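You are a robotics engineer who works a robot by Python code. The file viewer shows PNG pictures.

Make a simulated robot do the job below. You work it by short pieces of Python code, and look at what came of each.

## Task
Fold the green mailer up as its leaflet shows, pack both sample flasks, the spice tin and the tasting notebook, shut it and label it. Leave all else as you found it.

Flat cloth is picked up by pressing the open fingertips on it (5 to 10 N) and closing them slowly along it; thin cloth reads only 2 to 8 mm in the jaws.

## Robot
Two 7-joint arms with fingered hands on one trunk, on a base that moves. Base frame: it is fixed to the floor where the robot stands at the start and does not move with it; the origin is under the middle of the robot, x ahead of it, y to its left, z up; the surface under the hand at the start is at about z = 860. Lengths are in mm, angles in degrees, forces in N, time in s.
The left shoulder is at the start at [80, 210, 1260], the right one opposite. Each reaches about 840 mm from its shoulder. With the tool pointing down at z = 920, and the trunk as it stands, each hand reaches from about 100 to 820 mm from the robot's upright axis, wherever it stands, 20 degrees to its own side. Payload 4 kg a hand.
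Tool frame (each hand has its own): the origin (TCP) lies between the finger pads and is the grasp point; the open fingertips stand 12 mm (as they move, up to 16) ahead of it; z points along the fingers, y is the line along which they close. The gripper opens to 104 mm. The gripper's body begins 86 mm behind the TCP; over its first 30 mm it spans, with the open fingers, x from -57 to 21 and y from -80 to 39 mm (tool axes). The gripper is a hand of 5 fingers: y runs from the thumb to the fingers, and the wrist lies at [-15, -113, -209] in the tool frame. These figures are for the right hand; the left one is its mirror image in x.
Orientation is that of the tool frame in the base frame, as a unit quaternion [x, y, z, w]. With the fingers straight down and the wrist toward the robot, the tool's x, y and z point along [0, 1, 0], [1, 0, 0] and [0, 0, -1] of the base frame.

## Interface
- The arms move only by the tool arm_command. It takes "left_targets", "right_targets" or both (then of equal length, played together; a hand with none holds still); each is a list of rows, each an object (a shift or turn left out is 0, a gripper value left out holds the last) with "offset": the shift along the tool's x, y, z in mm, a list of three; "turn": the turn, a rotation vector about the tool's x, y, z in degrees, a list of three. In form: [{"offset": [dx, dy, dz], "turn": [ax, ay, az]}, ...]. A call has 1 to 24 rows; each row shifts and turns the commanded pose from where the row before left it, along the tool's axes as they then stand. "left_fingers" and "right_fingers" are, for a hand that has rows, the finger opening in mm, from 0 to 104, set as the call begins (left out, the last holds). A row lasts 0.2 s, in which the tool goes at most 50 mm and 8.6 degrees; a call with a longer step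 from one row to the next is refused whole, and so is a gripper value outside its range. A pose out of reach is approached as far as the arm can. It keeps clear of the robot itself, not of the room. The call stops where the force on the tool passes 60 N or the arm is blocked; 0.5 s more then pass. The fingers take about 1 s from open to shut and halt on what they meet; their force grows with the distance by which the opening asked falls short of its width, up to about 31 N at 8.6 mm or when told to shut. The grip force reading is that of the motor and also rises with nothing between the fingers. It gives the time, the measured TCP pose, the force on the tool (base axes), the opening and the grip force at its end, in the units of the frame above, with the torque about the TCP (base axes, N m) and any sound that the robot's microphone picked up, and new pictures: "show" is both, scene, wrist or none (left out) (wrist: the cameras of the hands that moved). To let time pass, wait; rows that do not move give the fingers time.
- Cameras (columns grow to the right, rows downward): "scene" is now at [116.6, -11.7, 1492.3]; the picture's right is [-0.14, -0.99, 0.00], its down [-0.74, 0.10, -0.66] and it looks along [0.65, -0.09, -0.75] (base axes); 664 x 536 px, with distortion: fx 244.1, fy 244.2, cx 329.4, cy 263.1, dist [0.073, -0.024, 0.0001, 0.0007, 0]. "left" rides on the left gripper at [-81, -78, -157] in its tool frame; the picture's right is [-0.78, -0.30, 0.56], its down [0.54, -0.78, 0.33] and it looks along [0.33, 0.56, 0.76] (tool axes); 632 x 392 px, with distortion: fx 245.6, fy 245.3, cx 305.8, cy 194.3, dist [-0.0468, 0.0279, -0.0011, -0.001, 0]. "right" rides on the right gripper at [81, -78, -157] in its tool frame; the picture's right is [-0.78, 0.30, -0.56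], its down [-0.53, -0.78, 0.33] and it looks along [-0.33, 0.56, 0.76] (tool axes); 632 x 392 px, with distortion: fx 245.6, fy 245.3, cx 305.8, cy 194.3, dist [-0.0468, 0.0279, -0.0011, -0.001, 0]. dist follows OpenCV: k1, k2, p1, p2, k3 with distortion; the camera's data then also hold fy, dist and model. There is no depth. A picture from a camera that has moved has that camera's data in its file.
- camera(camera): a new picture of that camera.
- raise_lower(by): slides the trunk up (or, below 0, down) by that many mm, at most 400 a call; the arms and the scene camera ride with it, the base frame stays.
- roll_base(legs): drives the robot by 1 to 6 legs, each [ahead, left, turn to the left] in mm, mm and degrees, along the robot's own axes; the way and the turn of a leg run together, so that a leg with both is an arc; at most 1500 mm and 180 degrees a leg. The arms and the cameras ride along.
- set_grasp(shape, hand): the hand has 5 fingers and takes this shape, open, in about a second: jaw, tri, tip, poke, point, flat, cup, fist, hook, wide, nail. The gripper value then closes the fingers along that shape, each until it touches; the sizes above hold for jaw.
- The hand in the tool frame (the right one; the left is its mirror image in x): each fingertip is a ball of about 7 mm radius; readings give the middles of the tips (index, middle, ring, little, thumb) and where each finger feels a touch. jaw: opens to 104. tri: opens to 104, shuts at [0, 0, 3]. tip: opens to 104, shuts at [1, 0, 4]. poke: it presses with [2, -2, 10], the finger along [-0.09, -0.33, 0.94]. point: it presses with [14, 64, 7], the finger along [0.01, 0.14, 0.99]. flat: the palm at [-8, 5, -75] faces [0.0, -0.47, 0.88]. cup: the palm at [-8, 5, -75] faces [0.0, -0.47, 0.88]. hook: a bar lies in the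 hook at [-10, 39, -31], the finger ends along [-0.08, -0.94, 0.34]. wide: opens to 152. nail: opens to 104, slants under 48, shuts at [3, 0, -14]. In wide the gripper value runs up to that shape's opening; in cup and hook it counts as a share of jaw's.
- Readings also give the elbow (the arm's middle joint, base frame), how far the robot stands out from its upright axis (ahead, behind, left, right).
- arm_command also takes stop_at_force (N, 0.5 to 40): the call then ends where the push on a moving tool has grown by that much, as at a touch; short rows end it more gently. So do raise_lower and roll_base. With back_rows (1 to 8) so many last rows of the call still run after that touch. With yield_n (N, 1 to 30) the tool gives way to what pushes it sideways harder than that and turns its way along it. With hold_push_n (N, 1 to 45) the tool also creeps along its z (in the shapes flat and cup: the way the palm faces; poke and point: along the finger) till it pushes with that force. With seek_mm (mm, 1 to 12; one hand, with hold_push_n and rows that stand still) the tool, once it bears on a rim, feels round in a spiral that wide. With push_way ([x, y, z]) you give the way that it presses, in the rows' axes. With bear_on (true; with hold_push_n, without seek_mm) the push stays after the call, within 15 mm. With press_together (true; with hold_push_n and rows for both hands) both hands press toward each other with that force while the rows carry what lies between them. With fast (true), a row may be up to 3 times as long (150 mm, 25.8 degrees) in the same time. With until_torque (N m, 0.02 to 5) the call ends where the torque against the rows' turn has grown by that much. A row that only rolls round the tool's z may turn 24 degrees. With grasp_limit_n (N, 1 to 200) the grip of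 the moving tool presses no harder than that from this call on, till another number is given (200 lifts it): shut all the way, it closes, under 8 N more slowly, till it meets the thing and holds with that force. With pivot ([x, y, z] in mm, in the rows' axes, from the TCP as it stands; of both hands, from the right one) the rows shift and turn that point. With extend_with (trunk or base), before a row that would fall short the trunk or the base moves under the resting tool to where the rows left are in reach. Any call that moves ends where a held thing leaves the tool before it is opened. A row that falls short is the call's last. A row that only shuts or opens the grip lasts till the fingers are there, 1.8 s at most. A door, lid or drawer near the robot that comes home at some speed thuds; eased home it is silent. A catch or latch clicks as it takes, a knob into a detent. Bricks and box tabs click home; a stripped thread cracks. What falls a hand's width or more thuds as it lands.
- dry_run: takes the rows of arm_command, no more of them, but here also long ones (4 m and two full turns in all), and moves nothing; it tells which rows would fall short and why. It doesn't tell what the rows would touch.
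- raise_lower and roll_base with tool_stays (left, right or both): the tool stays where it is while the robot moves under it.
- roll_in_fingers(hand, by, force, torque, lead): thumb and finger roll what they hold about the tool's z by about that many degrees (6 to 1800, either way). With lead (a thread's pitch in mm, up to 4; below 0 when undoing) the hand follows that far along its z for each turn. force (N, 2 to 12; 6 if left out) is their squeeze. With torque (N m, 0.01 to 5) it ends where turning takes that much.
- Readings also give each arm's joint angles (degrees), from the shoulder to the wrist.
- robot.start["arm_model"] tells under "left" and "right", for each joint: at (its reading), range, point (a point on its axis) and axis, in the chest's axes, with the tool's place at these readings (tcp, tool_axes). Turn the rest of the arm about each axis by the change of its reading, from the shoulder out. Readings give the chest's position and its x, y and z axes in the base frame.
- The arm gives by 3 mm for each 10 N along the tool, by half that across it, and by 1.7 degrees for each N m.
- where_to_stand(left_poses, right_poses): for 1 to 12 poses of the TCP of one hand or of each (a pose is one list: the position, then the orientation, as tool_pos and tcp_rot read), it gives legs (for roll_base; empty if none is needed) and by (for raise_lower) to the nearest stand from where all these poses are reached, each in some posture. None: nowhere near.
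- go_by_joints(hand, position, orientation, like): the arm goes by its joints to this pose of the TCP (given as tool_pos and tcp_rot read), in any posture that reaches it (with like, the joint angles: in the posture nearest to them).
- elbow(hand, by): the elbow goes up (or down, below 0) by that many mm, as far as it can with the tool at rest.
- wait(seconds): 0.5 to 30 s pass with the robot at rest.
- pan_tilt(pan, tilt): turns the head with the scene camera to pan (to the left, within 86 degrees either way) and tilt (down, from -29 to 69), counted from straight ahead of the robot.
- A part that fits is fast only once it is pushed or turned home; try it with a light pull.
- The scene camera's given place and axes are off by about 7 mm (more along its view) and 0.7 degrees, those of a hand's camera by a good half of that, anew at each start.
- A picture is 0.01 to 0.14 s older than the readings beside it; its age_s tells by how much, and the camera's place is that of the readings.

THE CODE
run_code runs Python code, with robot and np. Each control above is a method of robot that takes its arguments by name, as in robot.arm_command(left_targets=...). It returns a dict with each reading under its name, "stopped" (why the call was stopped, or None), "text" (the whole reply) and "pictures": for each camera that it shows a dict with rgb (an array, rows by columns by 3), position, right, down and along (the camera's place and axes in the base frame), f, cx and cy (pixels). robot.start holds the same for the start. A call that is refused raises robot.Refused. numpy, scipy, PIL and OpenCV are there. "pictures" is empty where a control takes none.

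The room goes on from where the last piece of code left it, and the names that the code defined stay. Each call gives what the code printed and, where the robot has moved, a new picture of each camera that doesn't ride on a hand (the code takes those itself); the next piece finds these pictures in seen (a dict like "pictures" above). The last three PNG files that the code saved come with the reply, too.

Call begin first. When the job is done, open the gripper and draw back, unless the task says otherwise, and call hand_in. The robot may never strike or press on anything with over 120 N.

Request:
begin()

```text
The code runs in /workdir/runs/start0.
time_s: 0.0
left_tool_pos: [497.3, 207.0, 1009.1]
left_tcp_rot: [0.707, 0.707, 0.0, 0.0]
left_wrist_force: [-0.9, 0.1, 0.0]
left_torque: [0.01, 0.01, 0.03]
left_width: 103.8
left_grasp_force: 0.1
left_shape: jaw
left_fingertips: [[-6.4, 58.1, 3.5], [10.9, 59.2, 3.6], [27.9, 59.1, 0.3], [42.7, 57.7, -18.9], [-0.2, -58.6, 3.3]]
left_joint angles: [4.6, 26.5, -2.7, 111.7, 2.3, -101.1, -0.5]
left_elbow: [195.3, 220.0, 981.2]
right_tool_pos: [484.3, -224.5, 1080.3]
right_tcp_rot: [0.707, 0.707, -0.001, 0.0]
right_wrist_force: [-0.7, 0.1, -0.3]
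right_torque: [-0.02, 0.0, -0.02]
right_width: 103.5
right_grasp_force: 0.0
right_shape: jaw
right_fingertips: [[6.3, 57.7, 3.3], [-11.0, 59.3, 2.9], [-27.9, 59.1, 0.2], [-43.1, 56.4, -19.2], [-0.2, -59.1, 2.3]]
right_joint angles: [16.4, 39.6, -12.2, 114.3, 11.5, -115.4, 4.2]
right_elbow: [248.6, -263.8, 1015.6]
trunk travel left (down, up): [-635.0, 205.0]
robot x, y, heading: [0.7, 3.0, -0.0]
stands out: [573.0, 270.0, 279.0, 317.0]
chest position: [3.2, -0.6, 1258.9]
chest axes: [[1.0, 0.0, -0.0025], [0.0, 1.0, 0.0001], [0.0025, -0.0001, 1.0]]
head pan, tilt: [-7.9, 48.6]
at 0 s; pictures: scene
```

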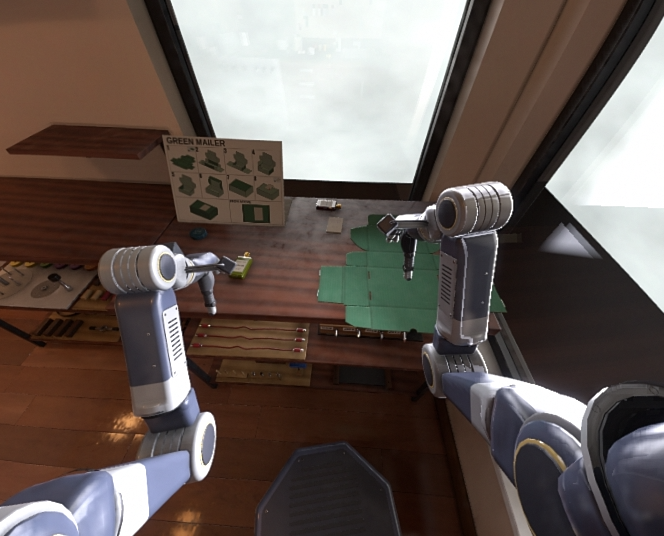

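```python
import numpy as np, cv2
from PIL import Image
print(robot.start.keys())
print(robot.start['arm_model'])
for c in ['left','right','scene']:
    r=robot.camera(camera=c)
    p=r['pictures'][c]
    print({k:v for k,v in p.items() if k!='rgb'})
    im=Image.fromarray(p['rgb']); im=im.resize((im.width*2,im.height*2),Image.LANCZOS); im.save(f'{c}.png')
print(r['text'])
```

```text
dict_keys(['stopped', 'text', 'time_s', 'left_tool_pos', 'left_tcp_rot', 'left_wrist_force', 'left_torque', 'left_width', 'left_grasp_force', 'left_shape', 'left_fingertips', 'left_joint angles', 'left_elbow', 'right_tool_pos', 'right_tcp_rot', 'right_wrist_force', 'right_torque', 'right_width', 'right_grasp_force', 'right_shape', 'right_fingertips', 'right_joint angles', 'right_elbow', 'trunk travel left (down, up)', 'robot x, y, heading', 'stands out', 'chest position', 'chest axes', 'head pan, tilt', 'pictures', 'arm_model'])
{'left': {'at': [4.57, 26.5, -2.73, 111.67, 2.3, -101.06, -0.53], 'range': [[-107.0, 107.0], [-66.0, 124.0], [-147.0, 147.0], [2.0, 147.0], [-164.0, 164.0], [-115.0, 115.0], [-172.0, 172.0]], 'point': [[76.7, 210.2, 70.3], [76.9, 210.2, 0.3], [117.1, 213.4, -80.2], [193.1, 220.3, -276.8], [242.1, 220.4, -191.9], [377.9, 222.2, -39.6], [420.2, 222.2, -95.4]], 'axis': [[-0.0025, 0.0001, 1.0], [0.0797, -0.9968, 0.0003], [-0.447, -0.0355, 0.8938], [0.0371, -0.9991, -0.0211], [-0.6655, -0.009, -0.7463], [0.0072, -1.0, 0.0056], [-0.6048, 0.0001, 0.7963]], 'slides': [False, False, False, False, False, False, False], 'tcp': [492.1, 207.2, -248.4], 'tool_axes': [[0.0001, 1.0, 0.0], [1.0, -0.0001, 0.0038], [0.0038, 0.0, -1.0]]}, 'right': {'at': [16.39, 39.65, -12.21, 114.31, 11.47, -115.38, 4.19], 'range': [[-107.0, 107.0], [-66.0, 124.0], [-147.0, 147.0], [2.0, 147.0], [-164.0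, 164.0], [-115.0, 115.0], [-172.0, 172.0]], 'point': [[76.7, -209.8, 70.3], [76.9, -209.8, 0.3], [132.1, -226.0, -68.8], [245.5, -263.7, -242.7], [271.9, -254.0, -148.8], [365.3, -240.6, 32.1], [407.7, -240.6, -23.7]], 'axis': [[0.0025, -0.0001, -1.0], [-0.2821, -0.9594, -0.0006], [0.6141, -0.1801, -0.7684], [-0.1198, -0.9836, 0.1348], [0.4582, 0.0657, 0.8864], [0.0578, -0.9974, 0.044], [0.605, -0.0001, -0.7962]], 'slides': [False, False, False, False, False, False, False], 'tcp': [479.6, -225.6, -176.7], 'tool_axes': [[0.0004, 1.0, 0.0001], [1.0, -0.0004, 0.004], [0.004, 0.0001, -1.0]]}}
{'position': array([ 419.5,  125.3, 1164.8]), 'right': array([-0.2965, -0.7762, -0.5564]), 'down': array([-0.7774,  0.5346, -0.3313]), 'along': array([ 0.5546,  0.3344, -0.762 ]), 'f': 245.6, 'cx': 305.8, 'cy': 194.3, 'fy': 245.3, 'dist': array([-0.0468,  0.0279, -0.0011, -0.001 ,  0.    ]), 'model': 'radial', 'age_s': 0.031}
{'position': array([ 405.9, -144.6, 1237.5]), 'right': array([ 0.2989, -0.7761,  0.5552]), 'down': array([-0.777 , -0.5358, -0.3307]), 'along': array([ 0.5541, -0.3325, -0.7632]), 'f': 245.6, 'cx': 305.8, 'cy': 194.3, 'fy': 245.3, 'dist': array([-0.0468,  0.0279, -0.0011, -0.001 ,  0.    ]), 'model': 'radial', 'age_s': 0.035}
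{'position': array([ 116.6,  -11.7, 1492.3]), 'right': array([-1.377e-01, -9.905e-01,  2.000e-04]), 'down': array([-0.7445,  0.1033, -0.6596]), 'along': array([ 0.6533, -0.091 , -0.7516]), 'f': 244.1, 'cx': 329.4, 'cy': 263.1, 'fy': 244.2, 'dist': array([ 0.073 , -0.024 ,  0.0001,  0.0007,  0.    ]), 'model': 'radial', 'age_s': 0.019}
taken
at 0 s; pictures: left.png, right.png, scene.png
```

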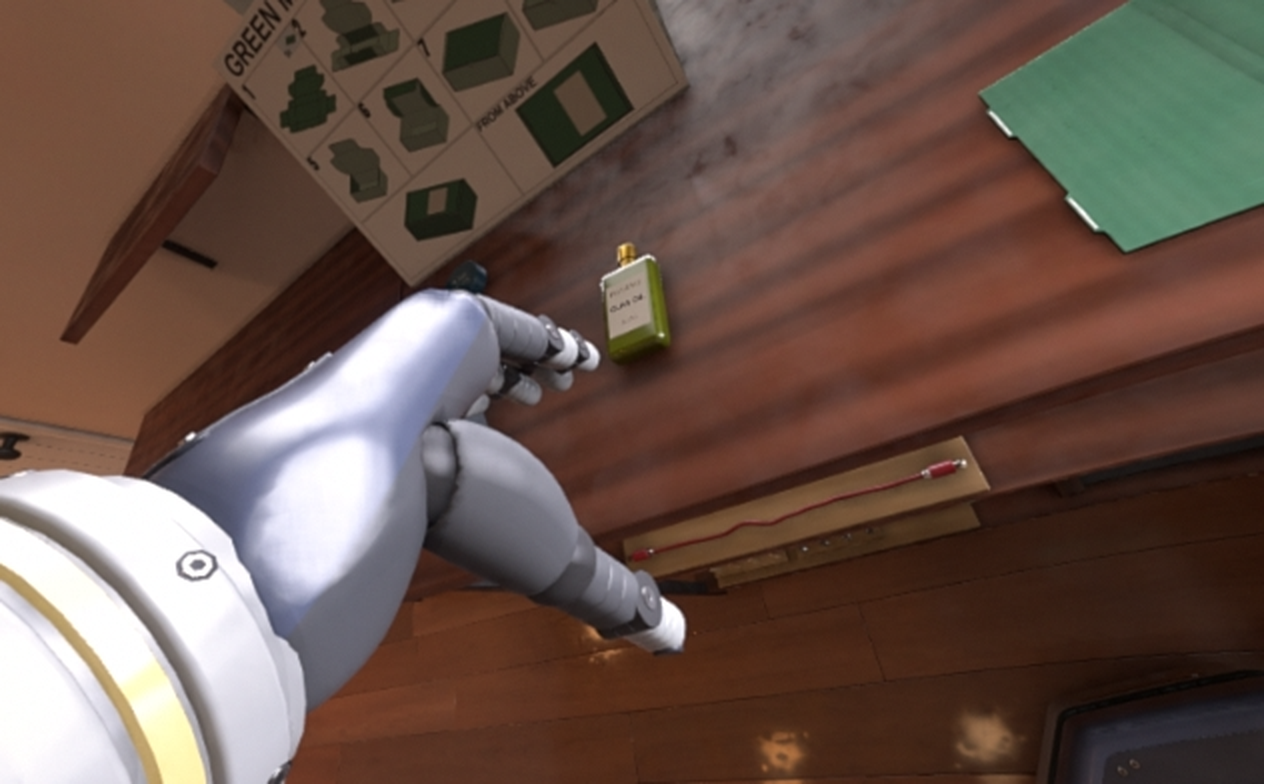

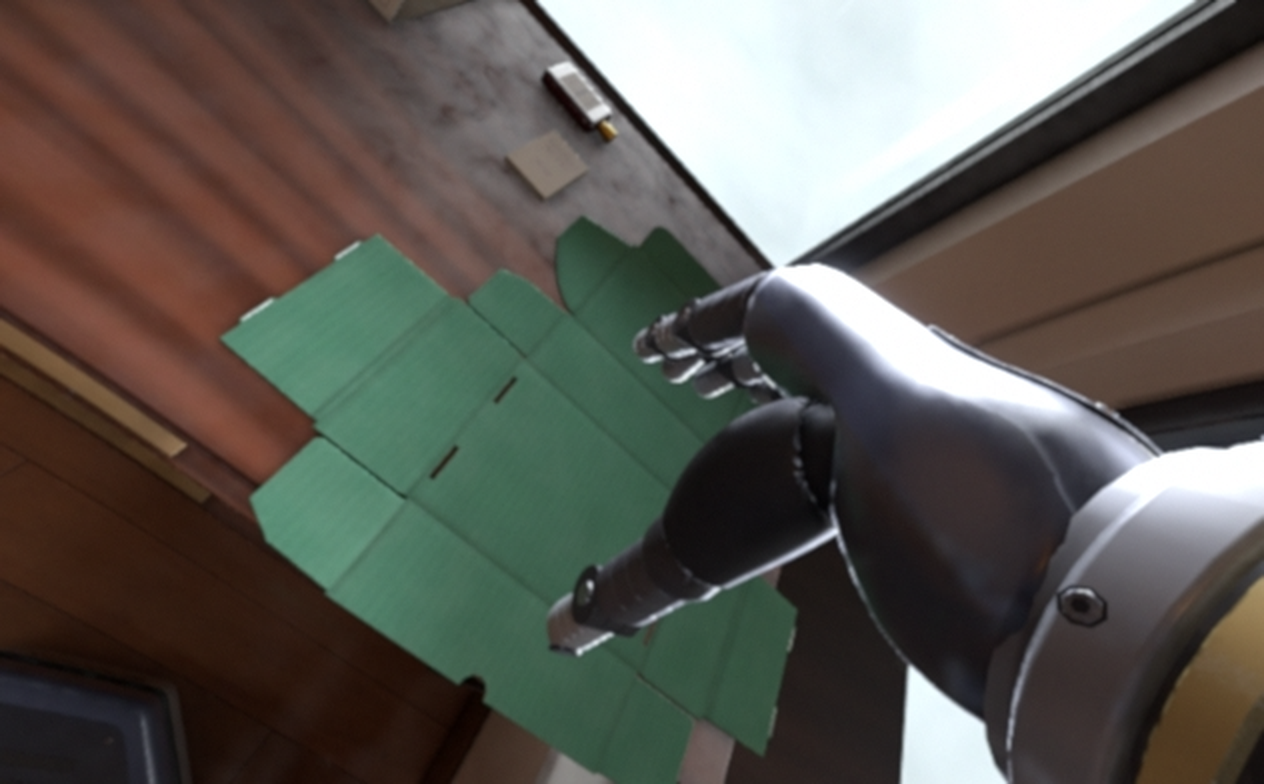

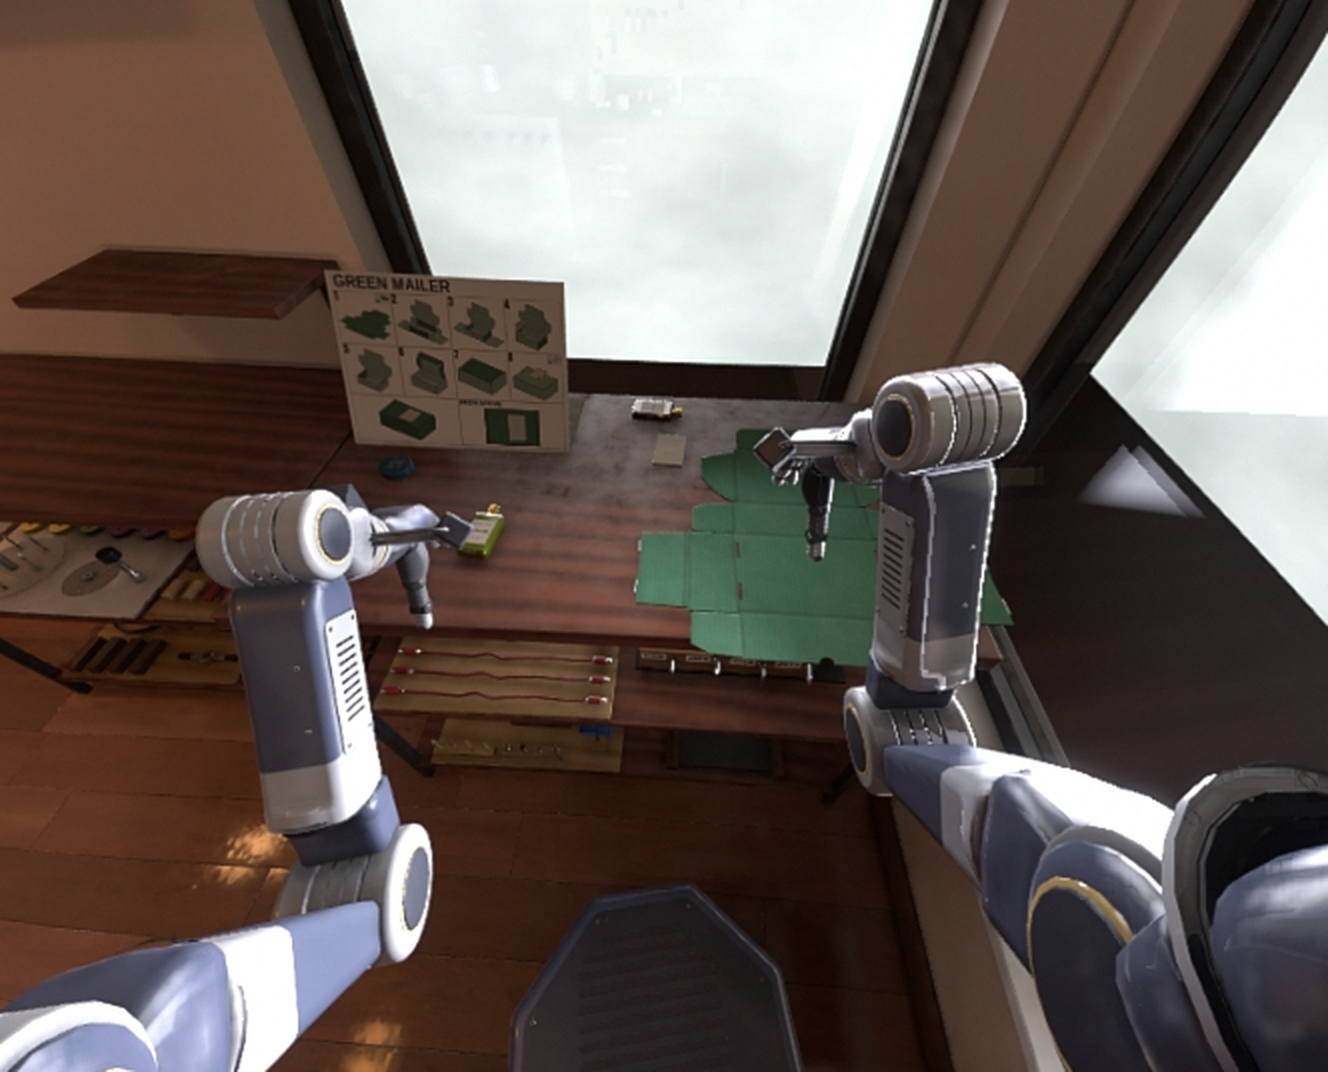

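```python
import numpy as np, cv2, time
from PIL import Image, ImageDraw
from scipy.spatial.transform import Rotation as Rot, Slerp
np.set_printoptions(precision=1,suppress=True,linewidth=160)
S=dict(robot.start)
def upd(r):
    for k,v in r.items():
        if k not in('pictures',): S[k]=v
    return r
def K_(p): return np.array([[p['f'],0,p['cx']],[0,p.get('fy',p['f']),p['cy']],[0,0,1.]])
def Rc_(p): return np.array([p['right'],p['down'],p['along']],float)
def ray(p,uv):
    uv=np.array(uv,float).reshape(-1,1,2)
    n=cv2.undistortPointsIter(uv,K_(p),np.array(p['dist'],float),None,None,(cv2.TERM_CRITERIA_COUNT|cv2.TERM_CRITERIA_EPS,50,1e-9)).reshape(-1,2)
    d=np.c_[n,np.ones(len(n))]@Rc_(p)
    return d/np.linalg.norm(d,axis=1)[:,None]
def unp(p,uv,z=860):
    d=ray(p,uv); o=np.array(p['position'],float)
    t=(z-o[2])/d[:,2]
    return o+d*t[:,None]
def proj(p,X):
    X=np.array(X,float).reshape(-1,3)
    c=(X-np.array(p['position']))@Rc_(p).T
    uv,_=cv2.projectPoints(c,np.zeros(3),np.zeros(3),K_(p),np.array(p['dist'],float))
    return uv.reshape(-1,2)
def tri(obs):
    A=np.zeros((3,3));b=np.zeros(3)
    for p,uv in obs:
        d=ray(p,uv)[0];M=np.eye(3)-np.outer(d,d);A+=M;b+=M@np.array(p['position'])
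    X=np.linalg.solve(A,b)
    return X,[np.round(proj(p,X)[0]-np.array(uv),1) for p,uv in obs]
def cam(c):
    return robot.camera(camera=c)['pictures'][c]
def save(p,name,s=2,crop=None,gamma=1.0):
    a=p['rgb'] if isinstance(p,dict) else p
    if gamma!=1.0: a=(255*(a/255.)**gamma).astype(np.uint8)
    im=Image.fromarray(a)
    if crop: im=im.crop(crop)
    im=im.resize((int(im.width*s),int(im.height*s)),Image.LANCZOS); im.save(name)
def ortho(p,xr,yr,z=860,s=2.0,name=None,grid=50,gamma=0.8,pts=None):
    # top view; up = +x, left = +y
    xs=np.arange(xr[1],xr[0],-1/s); ys=np.arange(yr[1],yr[0],-1/s)
    YY,XX=np.meshgrid(ys,xs)
    P=np.c_[XX.ravel(),YY.ravel(),np.full(XX.size,z)]
    c=(P-np.array(p['position']))@Rc_(p).T
    ok=c[:,2]>1
    x=c[:,0]/np.maximum(c[:,2],1);y=c[:,1]/np.maximum(c[:,2],1);r2=x*x+y*y
    k1,k2,p1,p2,k3=p['dist'];f=1+k1*r2+k2*r2*r2
    xd=x*f+2*p1*x*y+p2*(r2+2*x*x);yd=y*f+p1*(r2+2*y*y)+2*p2*x*y
    u=xd*p['f']+p['cx'];v=yd*p.get('fy',p['f'])+p['cy']
    u[~ok|(r2>3.2)]=-100
    a=cv2.remap(p['rgb'],u.reshape(XX.shape).astype(np.float32),v.reshape(XX.shape).astype(np.float32),cv2.INTER_CUBIC)
    a=(255*(a/255.)**gamma).astype(np.uint8)
    im=Image.fromarray(a)
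    d=ImageDraw.Draw(im,'RGBA')
    if grid:
        for gx in range(int(np.ceil(xr[0]/grid))*grid,int(xr[1])+1,grid):
            v_=(xr[1]-gx)*s; d.line([(0,v_),(im.width,v_)],fill=(255,255,0,60)); d.text((2,v_-11),str(gx),fill=(255,255,0,255))
        for gy in range(int(np.ceil(yr[0]/grid))*grid,int(yr[1])+1,grid):
            u_=(yr[1]-gy)*s; d.line([(u_,0),(u_,im.height)],fill=(255,255,0,60)); d.text((u_+2,2),str(gy),fill=(255,255,0,255))
    if pts is not None:
        for q in pts:
            u_=(yr[1]-q[1])*s;v_=(xr[1]-q[0])*s; d.ellipse([u_-2,v_-2,u_+2,v_+2],fill=(255,0,0,255))
    if name: im.save(name)
    return im
P0={c:cam(c) for c in ['left','right','scene']}
sc=P0['scene']
print(unp(sc,[(177,223),(284,226),(199,234),(241,268),(327,206),(334,225),(320,266),(318,302),(506,312),(346,305),(300,318),(493,322)]))
ortho(sc,(350,1100),(-700,500),s=1.1,name='o1.png')
ortho(P0['right'],(350,1100),(-700,200),s=1.3,name='o2.png')
save(sc,'leaf.png',8,(155,130,295,232),0.7)
```

```text
[[ 955.1  474.2  860. ]
 [ 884.4   62.9  860. ]
 [ 878.5  378.9  860. ]
 [ 685.4  208.9  860. ]
 [ 992.2 -123.1  860. ]
 [ 863.7 -134.2  860. ]
 [ 657.6  -54.7  860. ]
 [ 516.3  -32.7  860. ]
 [ 413.3 -561.4  860. ]
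 [ 494.4 -114.5  860. ]
 [ 470.4   24.1  860. ]
 [ 388.5 -507.9  860. ]]
at 0 s; pictures: o1.png, o2.png, leaf.png
```

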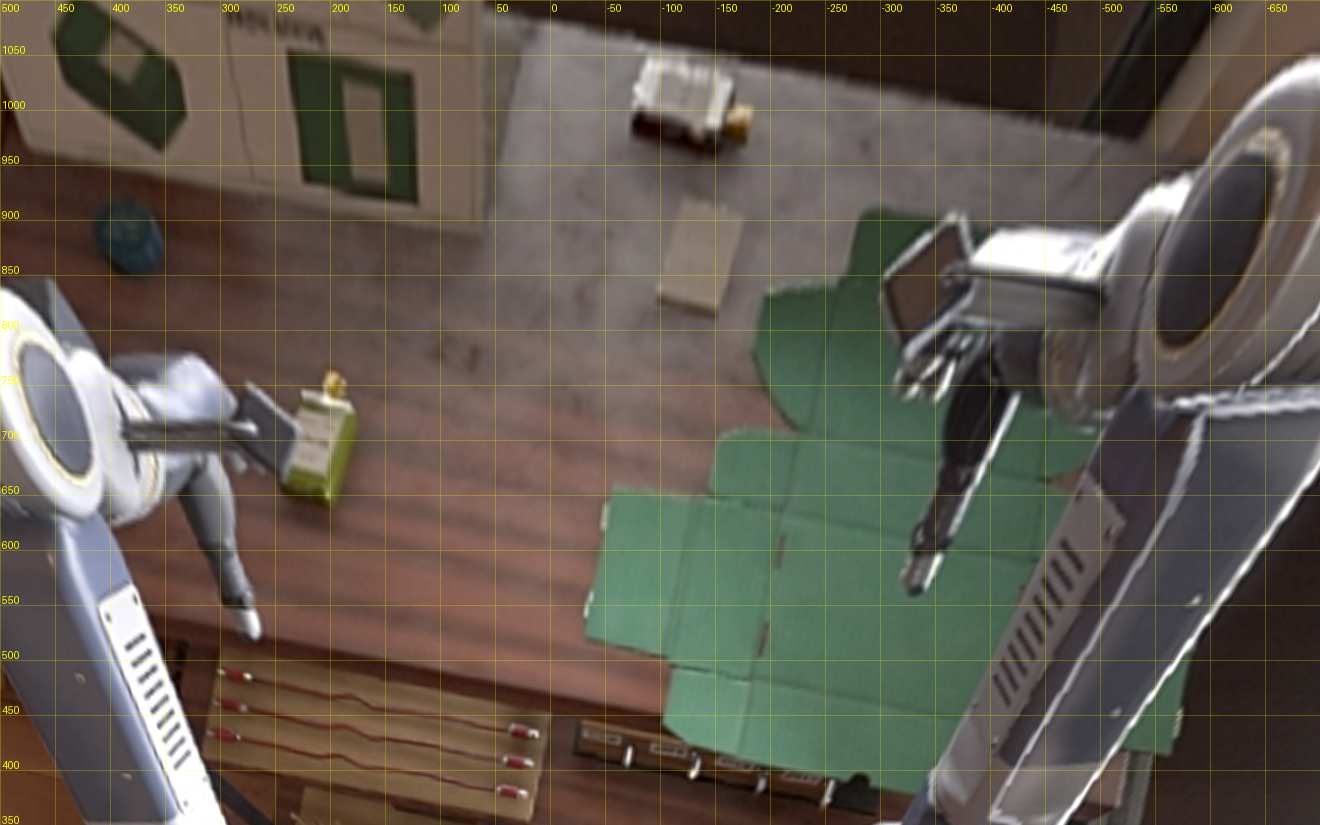

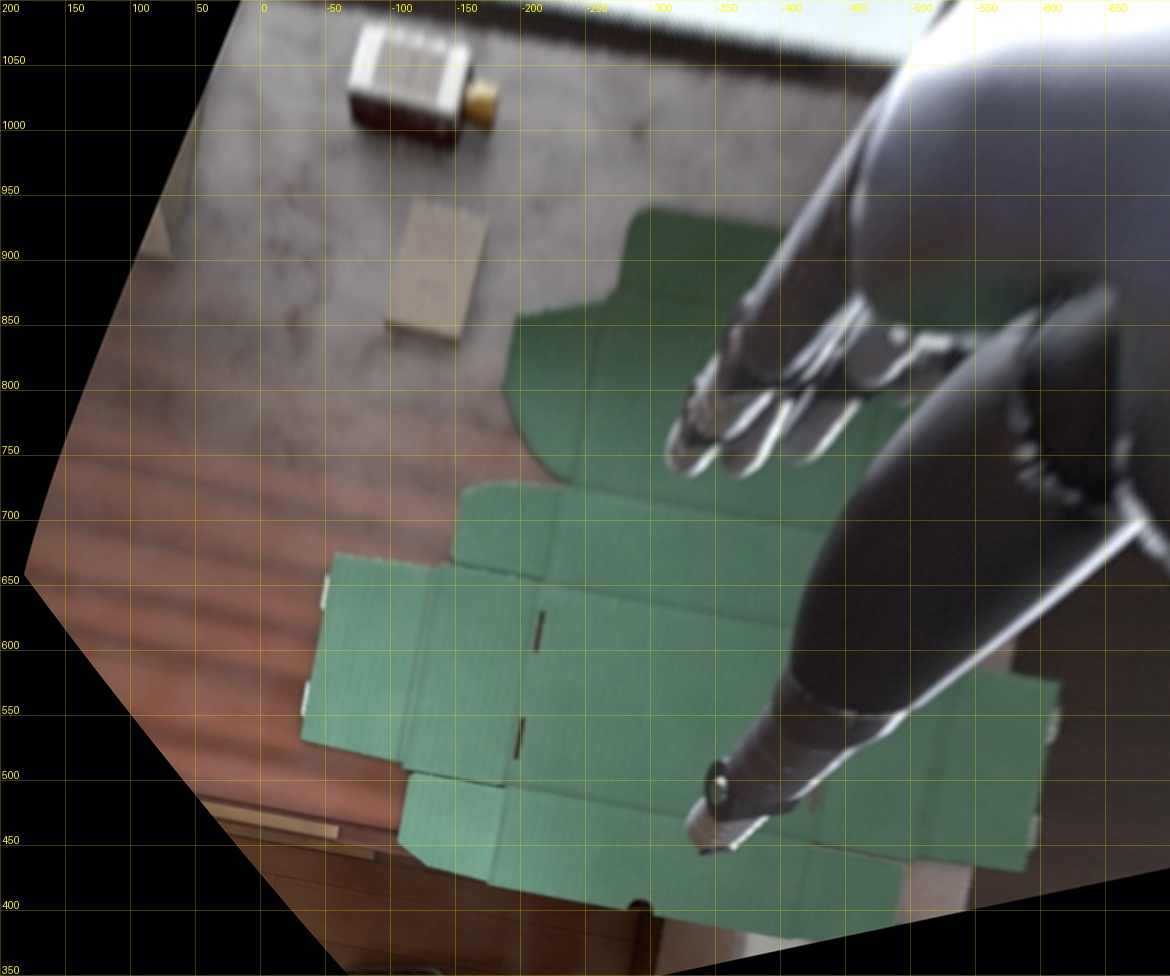

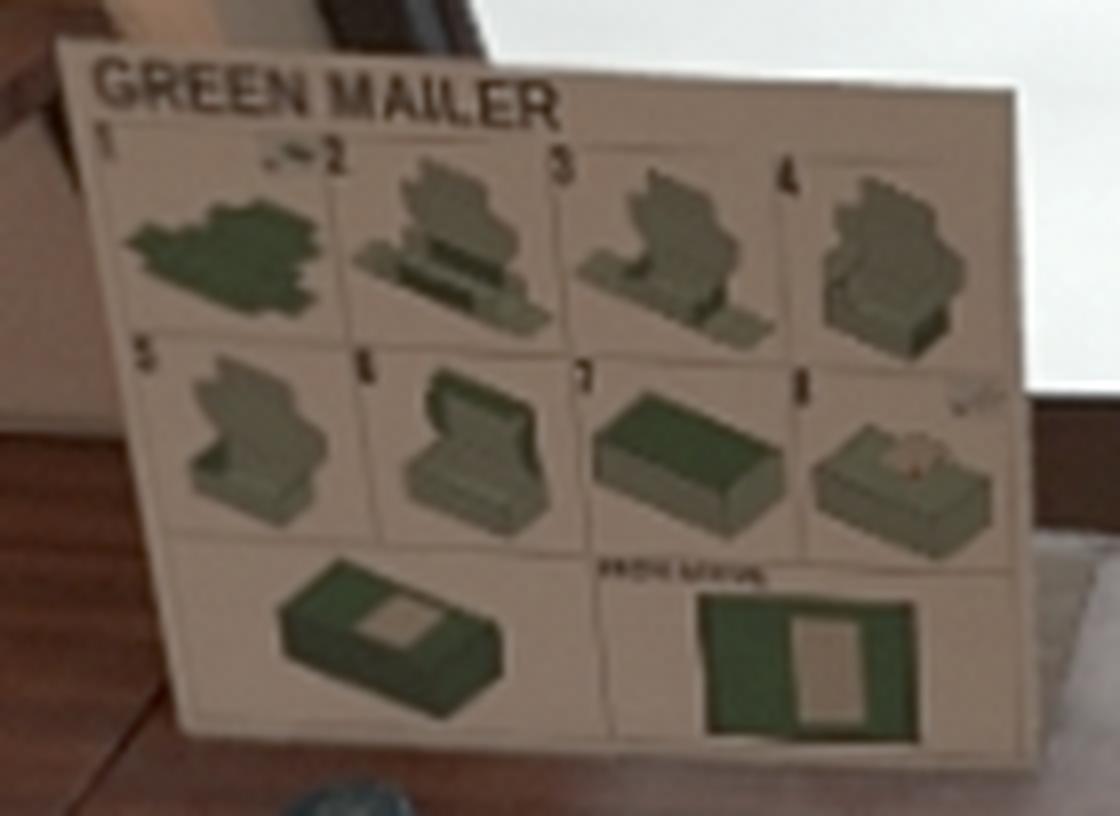

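```python
def Rq(q): return Rot.from_quat(q).as_matrix()
def pose(h): return np.array(S[h+'_tool_pos'],float),Rq(S[h+'_tcp_rot'])
CMD={h:pose(h) for h in('left','right')}
def sync(h=None):
    for k in ([h] if h else ['left','right']): CMD[k]=pose(k)
def Rax(ax,deg): 
    ax=np.array(ax,float); return Rot.from_rotvec(ax/np.linalg.norm(ax)*np.radians(deg)).as_matrix()
def Rz(d): return Rax([0,0,1],d)
def Ry(d): return Rax([0,1,0],d)
def Rx(d): return Rax([1,0,0],d)
RD=np.array([[0,1,0],[1,0,0],[0,0,-1.]]).T
def nsteps(a,b,step,ang):
    d=np.linalg.norm(b[0]-a[0]); t=np.degrees(Rot.from_matrix(a[1].T@b[1]).magnitude())
    return max(1,int(np.ceil(max(d/step,t/ang)-1e-6)))
def interp(a,b,n):
    rv=Rot.from_matrix(a[1].T@b[1]).as_rotvec()
    return [(a[0]+(b[0]-a[0])*i/n,a[1]@Rot.from_rotvec(rv*i/n).as_matrix()) for i in range(1,n+1)]
def torows(a,poses):
    rows=[]
    for b in poses:
        rows.append({'offset':[round(float(x),3) for x in a[1].T@(b[0]-a[0])],'turn':[round(float(x),3) for x in np.degrees(Rot.from_matrix(a[1].T@b[1]).as_rotvec())]}); a=b
    return rows
def brief(r,hs=('left','right')):
    out=[f"t={r.get('time_s')}"]
    if r.get('stopped'): out.append('STOP:'+str(r['stopped']))
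    for h in hs:
        if h+'_tool_pos' in r:
            out.append(f"\n {h[0].upper()} p={r[h+'_tool_pos']} F={r[h+'_wrist_force']} T={r[h+'_torque']} w={r[h+'_width']} g={r[h+'_grasp_force']}")
    for k in r:
        if 'sound' in k or 'touch' in k or 'heard' in k or 'short' in k or 'note' in k: out.append(f'\n {k}: {r[k]}')
    print(' '.join(out))
KNOWN=set(robot.start.keys())
def extra(r):
    L=[l for l in r['text'].split('\n') if l.split(':')[0] not in KNOWN]
    if L: print('  >>',' | '.join(L))
def go(left=None,right=None,step=40,ang=8,lf=None,rf=None,quiet=False,hold=0,**kw):
    """left/right: list of waypoints (pos,R) ; equal lengths if both"""
    W={h:w for h,w in(('left',left),('right',right)) if w is not None}
    for h in W:
        if isinstance(W[h],tuple): W[h]=[W[h]]
    n=max(len(w) for w in W.values())
    seq={h:[] for h in W}; cur={h:CMD[h] for h in W}
    for i in range(n):
        tg={}
        for h in W:
            w=W[h][min(i,len(W[h])-1)]
            tg[h]=(np.array(w[0],float) if w[0] is not None else cur[h][0], np.array(w[1]) if w[1] is not None else cur[h][1])
        k=max(nsteps(cur[h],tg[h],step,ang) for h in W)
        for h in W: seq[h]+=interp(cur[h],tg[h],k); cur[h]=tg[h]
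    for h in W: seq[h]+=[cur[h]]*hold
    N=len(next(iter(seq.values())))
    for i in range(0,N,24):
        a=dict(kw)
        for h in W: a[h+'_targets']=torows(CMD[h],seq[h][i:i+24])
        if lf is not None: a['left_fingers']=lf
        if rf is not None: a['right_fingers']=rf
        r=upd(robot.arm_command(**a))
        for h in W:
            CMD[h]=seq[h][i:i+24][-1]
        extra(r)
        if r['stopped'] or 'hold_push_n' in kw or 'yield_n' in kw:
            for h in W: sync(h)
            if r['stopped']: break
    if not quiet:
        brief(r,list(W))
        for h in W:
            p,R=pose(h); e=p-CMD[h][0]; ea=np.degrees(Rot.from_matrix(CMD[h][1].T@R).magnitude())
            print('   err',h,e,round(ea,1),'q',S[h+'_joint angles'])
    return r
def dry(h,wps,start=None):
    a=start or CMD[h]
    if isinstance(wps,tuple): wps=[wps]
    wps=[(np.array(p,float),R) for p,R in wps]
    r=robot.dry_run(**{h+'_targets':torows(CMD[h],wps)})
    print(r['text']); return r
CAMT={'left':(np.array([-81,-78,-157.]),np.array([[-0.7762,-0.2965,0.5564],[0.5346,-0.7774,0.3313],[0.3344,0.5546,0.762]])),
      'right':(np.array([81,-78,-157.]),np.array([[-0.7761,0.2989,-0.5552],[-0.5358,-0.777,0.3307],[-0.3325,0.5541,0.7632]]))}
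def fakecam(h,p,R):
    c=dict(P0[h]); o,M=CAMT[h]; c['position']=np.array(p)+R@o; A=M@R.T; c['right'],c['down'],c['along']=A; return c
L=P0['left']
for a,b in [((177,223),(206,143)),((284,226),(344,43)),((162,135),(108,32)),((241,252),(313,124))]:
    print(tri([(sc,a),(L,b)]))
Rt=P0['right']
for a,b in [((320,266),(189,117.5)),((318,302),(110,169)),((506,312),(382,377)),((326,232),(272,99.5)),((338,206),(304,65))]:
    print(tri([(sc,a),(Rt,b)]))
R=Rz(-5)@Ry(-35)@RD
p=np.array([740,380,1040])
c=fakecam('left',p,R); print(c['position'],proj(c,[(955,474,860),(884,63,860),(960,474,1150),(900,63,1150)]))
dry('left',(p,R))
```

```text
(array([931.1, 457.2, 880.1]), [array([ 0.6, -0.5]), array([-0.3,  1.1])])
(array([894.3,  65.2, 854.8]), [array([-0.4, -0.6]), array([1.3, 0.5])])
(array([1114.6,  445.4, 1119.5]), [array([-0.4,  0.1]), array([ 0.3, -0.5])])
(array([639. , 171.7, 974.9]), [array([0.9, 1.2]), array([-3.3, -1.6])])
(array([688.1, -55. , 831.5]), [array([-0.6, -1.2]), array([-0.5,  2.8])])
(array([533.7, -30. , 840.5]), [array([-1.2, -1.3]), array([0.6, 4. ])])
(array([ 426.5, -583.1,  851. ]), [array([ 2.7, -3.2]), array([-6.2,  1.2])])
(array([1377.5, -164. ,  379.4]), [array([ 0. , -1.1]), array([-1. ,  1.1])])
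(array([ 923. , -162.6,  913.4]), [array([ 1. , -1.7]), array([-3.4,  1. ])])
[ 579.6  312.7 1123.9] [[ 328.1  263.3]
 [ 603.9  132.4]
 [ 217.   144.4]
 [ 514.7 -140.5]]
every row is in reach
left fingertips at the last pose, as now bent (base frame): [[787.0, 370.0, 1071.0], [790.0, 387.0, 1071.0], [790.0, 404.0, 1075.0], [778.0, 420.0, 1089.0], [692.0, 384.0, 1005.0]]
at 0 s; pictures: scene
```

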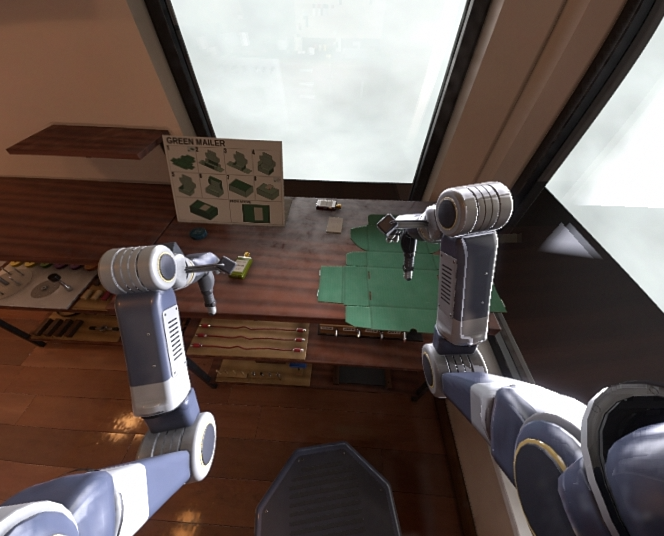

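```python
R=Rz(-10)@Ry(-30)@RD
p=np.array([810,330,1090])
c=fakecam('left',p,R); print(c['position'],proj(c,[(940,465,860),(890,63,860),(1080,445,1119),(1020,40,1119)]))
dry('left',(p,R))
go(left=[([560,260,1080],None),(p,R)],lf=20)
L1=cam('left'); save(L1,'l.png',2.5,gamma=0.7)
```

```text
[ 652.1  275.6 1187. ] [[321.8 321.2]
 [578.8 188.7]
 [230.9 181. ]
 [443.9   5.3]]
every row is in reach
left fingertips at the last pose, as now bent (base frame): [[859.0, 315.0, 1117.0], [863.0, 332.0, 1116.0], [865.0, 349.0, 1120.0], [855.0, 365.0, 1135.0], [759.0, 339.0, 1059.0]]
  >> left joints allow a turn about the tool's z of: [20.0, -90.0]
t=2.6 
 L p=[808.3, 329.3, 1089.9] F=[0.1, -0.3, -0.6] T=[-0.01, 0.01, 0.01] w=19.0 g=0.0
   err left [-1.7 -0.7 -0.1] 0.2 q [15.3, 67.2, 8.0, 37.0, 31.7, -47.3, -41.9]
at 3 s; pictures: scene, l.png
```

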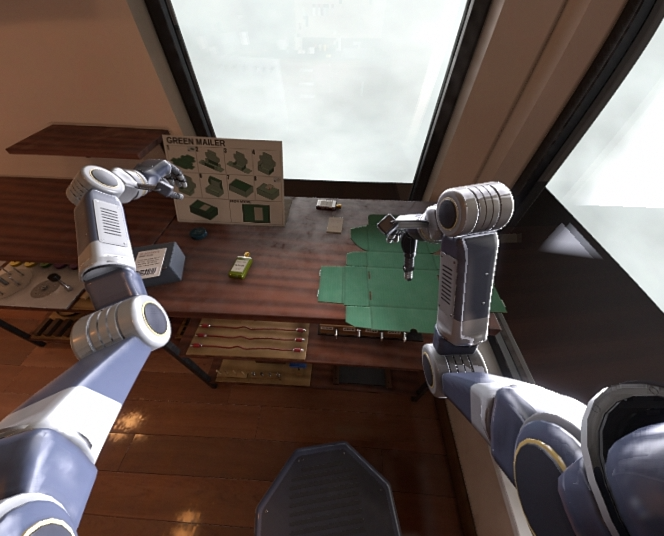

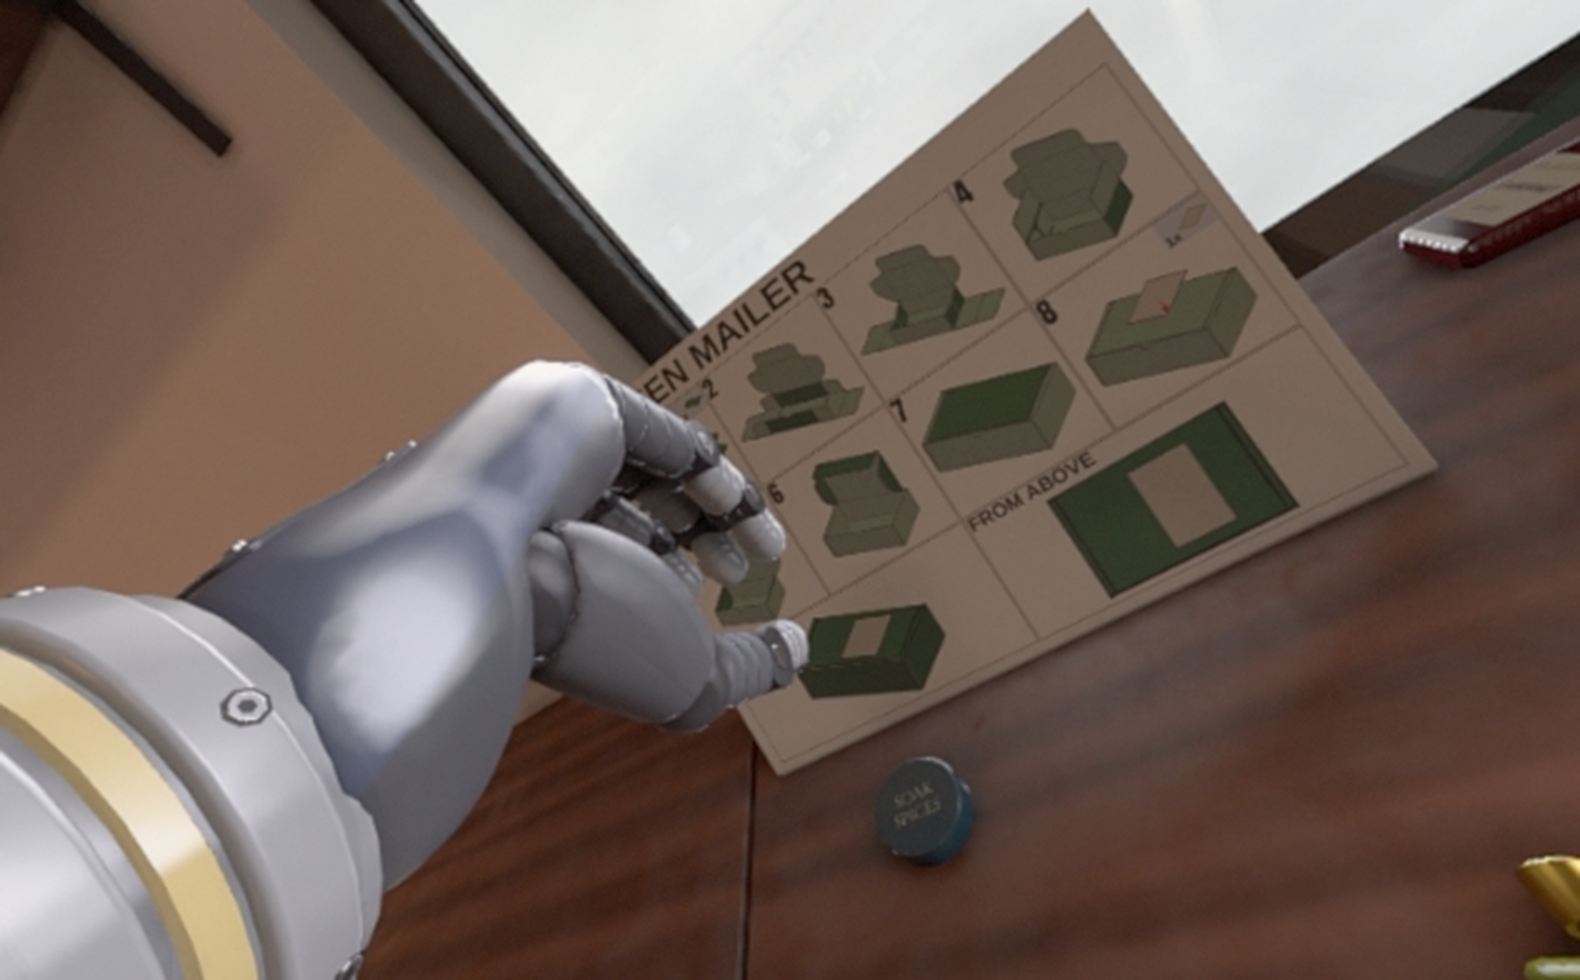

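```python
sc1=seen['scene']
BL,e=tri([(sc,(177,223)),(L,(206,143)),(L1,(779/2.5,775/2.5))]);print(BL,e)
BR,e=tri([(sc,(284,226)),(L,(344,43)),(L1,(1438/2.5,467/2.5))]);print(BR,e)
TR,e=tri([(sc,(282,141)),(L1,(1089/2.5,9/2.5))]);print(TR,e)
R=Rz(-5)@Ry(-25)@RD
p=np.array([800,480,1180])
c=fakecam('left',p,R); TL=TR+BL-BR; print(c['position'],proj(c,[BL,BR,TL,TR]))
save(sc1,'s.png',6,(120,220,270,300),0.7)
```

```text
[973.7 482.6 854.2] [array([-0.3, -1.7]), array([1., 1.]), array([0.9, 1.7])]
[890.5  64.4 859.2] [array([-0.4, -0.8]), array([ 1.4, -0.7]), array([0.3, 2.5])]
[1040.3   31.6 1119.1] [array([-0.6, -1.4]), array([2.9, 1.7])]
[ 656.4  411.3 1289.3] [[398.9 269.6]
 [758.2 147.7]
 [322.6 139.8]
 [610.8 -70.2]]
at 3 s; pictures: s.png
```

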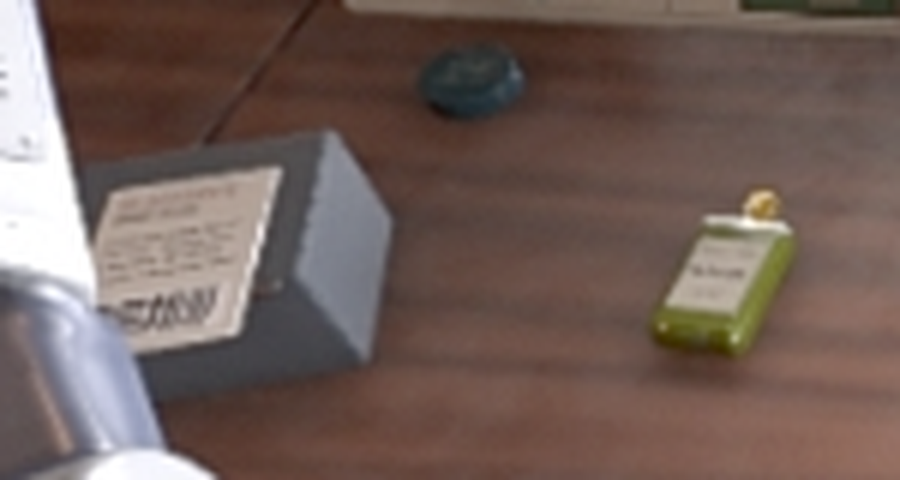

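```python
R=Rz(0)@Ry(-35)@RD
p=np.array([835,470,1150])
c=fakecam('left',p,R); print(c['position'],proj(c,[BL,BR,TL,TR]))
dry('left',(p,R))
go(left=(p,R))
L2=cam('left'); save(L2,'l.png',2.5,gamma=0.7)
def planeview(p,O,U,V,ur,vr,s,name=None,gamma=0.6):
    us=np.arange(ur[0],ur[1],1/s); vs=np.arange(vr[1],vr[0],-1/s)
    UU,VV=np.meshgrid(us,vs)
    P=O+UU.reshape(-1,1)*U+VV.reshape(-1,1)*V
    uv=proj(p,P)
    a=cv2.remap(p['rgb'],uv[:,0].reshape(UU.shape).astype(np.float32),uv[:,1].reshape(UU.shape).astype(np.float32),cv2.INTER_LANCZOS4)
    a=(255*(a/255.)**gamma).astype(np.uint8)
    if name: Image.fromarray(a).save(name)
    return a
U=(BR-BL);Wd=np.linalg.norm(U);U/=Wd;V=TR-BR;V-=U*(V@U);Hd=np.linalg.norm(V);V/=Hd
print(Wd,Hd)
planeview(L1,BL,U,V,(100,Wd+10),(-10,Hd+10),4,'a.png')
planeview(L2,BL,U,V,(-10,330),(-10,Hd+10),4,'b.png')
```

```text
[ 681.1  389.  1233.9] [[ 416.4  307.3]
 [1559.3  196.6]
 [ 339.2  151.3]
 [ 788.4 -152.1]]
left hand would fall short: row 1 (row 1: joint 4 at its end (1 is at the shoulder); short by 16.0 mm and 1.0 degrees; no clear posture reaches the last pose from here; it does with the base 100.0 mm ahead and 0.0 to the left; with extend_with the robot looks for a place from which the rows are in reach)
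left fingertips at the last pose, as now bent (base frame): [[850.0, 464.0, 1157.0], [850.0, 481.0, 1157.0], [849.0, 497.0, 1161.0], [843.0, 513.0, 1172.0], [821.0, 470.0, 1138.0]]
  >> left hand out of reach, approached as far as the arm can: row 4 (row 4: joint 4 at its end (1 is at the shoulder); short by 11.0 mm and 1.0 degrees) | left joints allow a turn about the tool's z of: [0.0, 0.0]
t=4.0 
 L p=[830.5, 461.4, 1148.0] F=[0.2, 0.6, 0.1] T=[0.0, 0.01, -0.01] w=19.0 g=0.1
   err left [-4.5 -8.6 -2. ] 1.0 q [26.4, 88.9, 14.3, 1.8, 39.7, -33.1, -58.4]
426.3653905991278 301.7664792969368
at 4 s; pictures: scene, l.png, a.png, b.png
```

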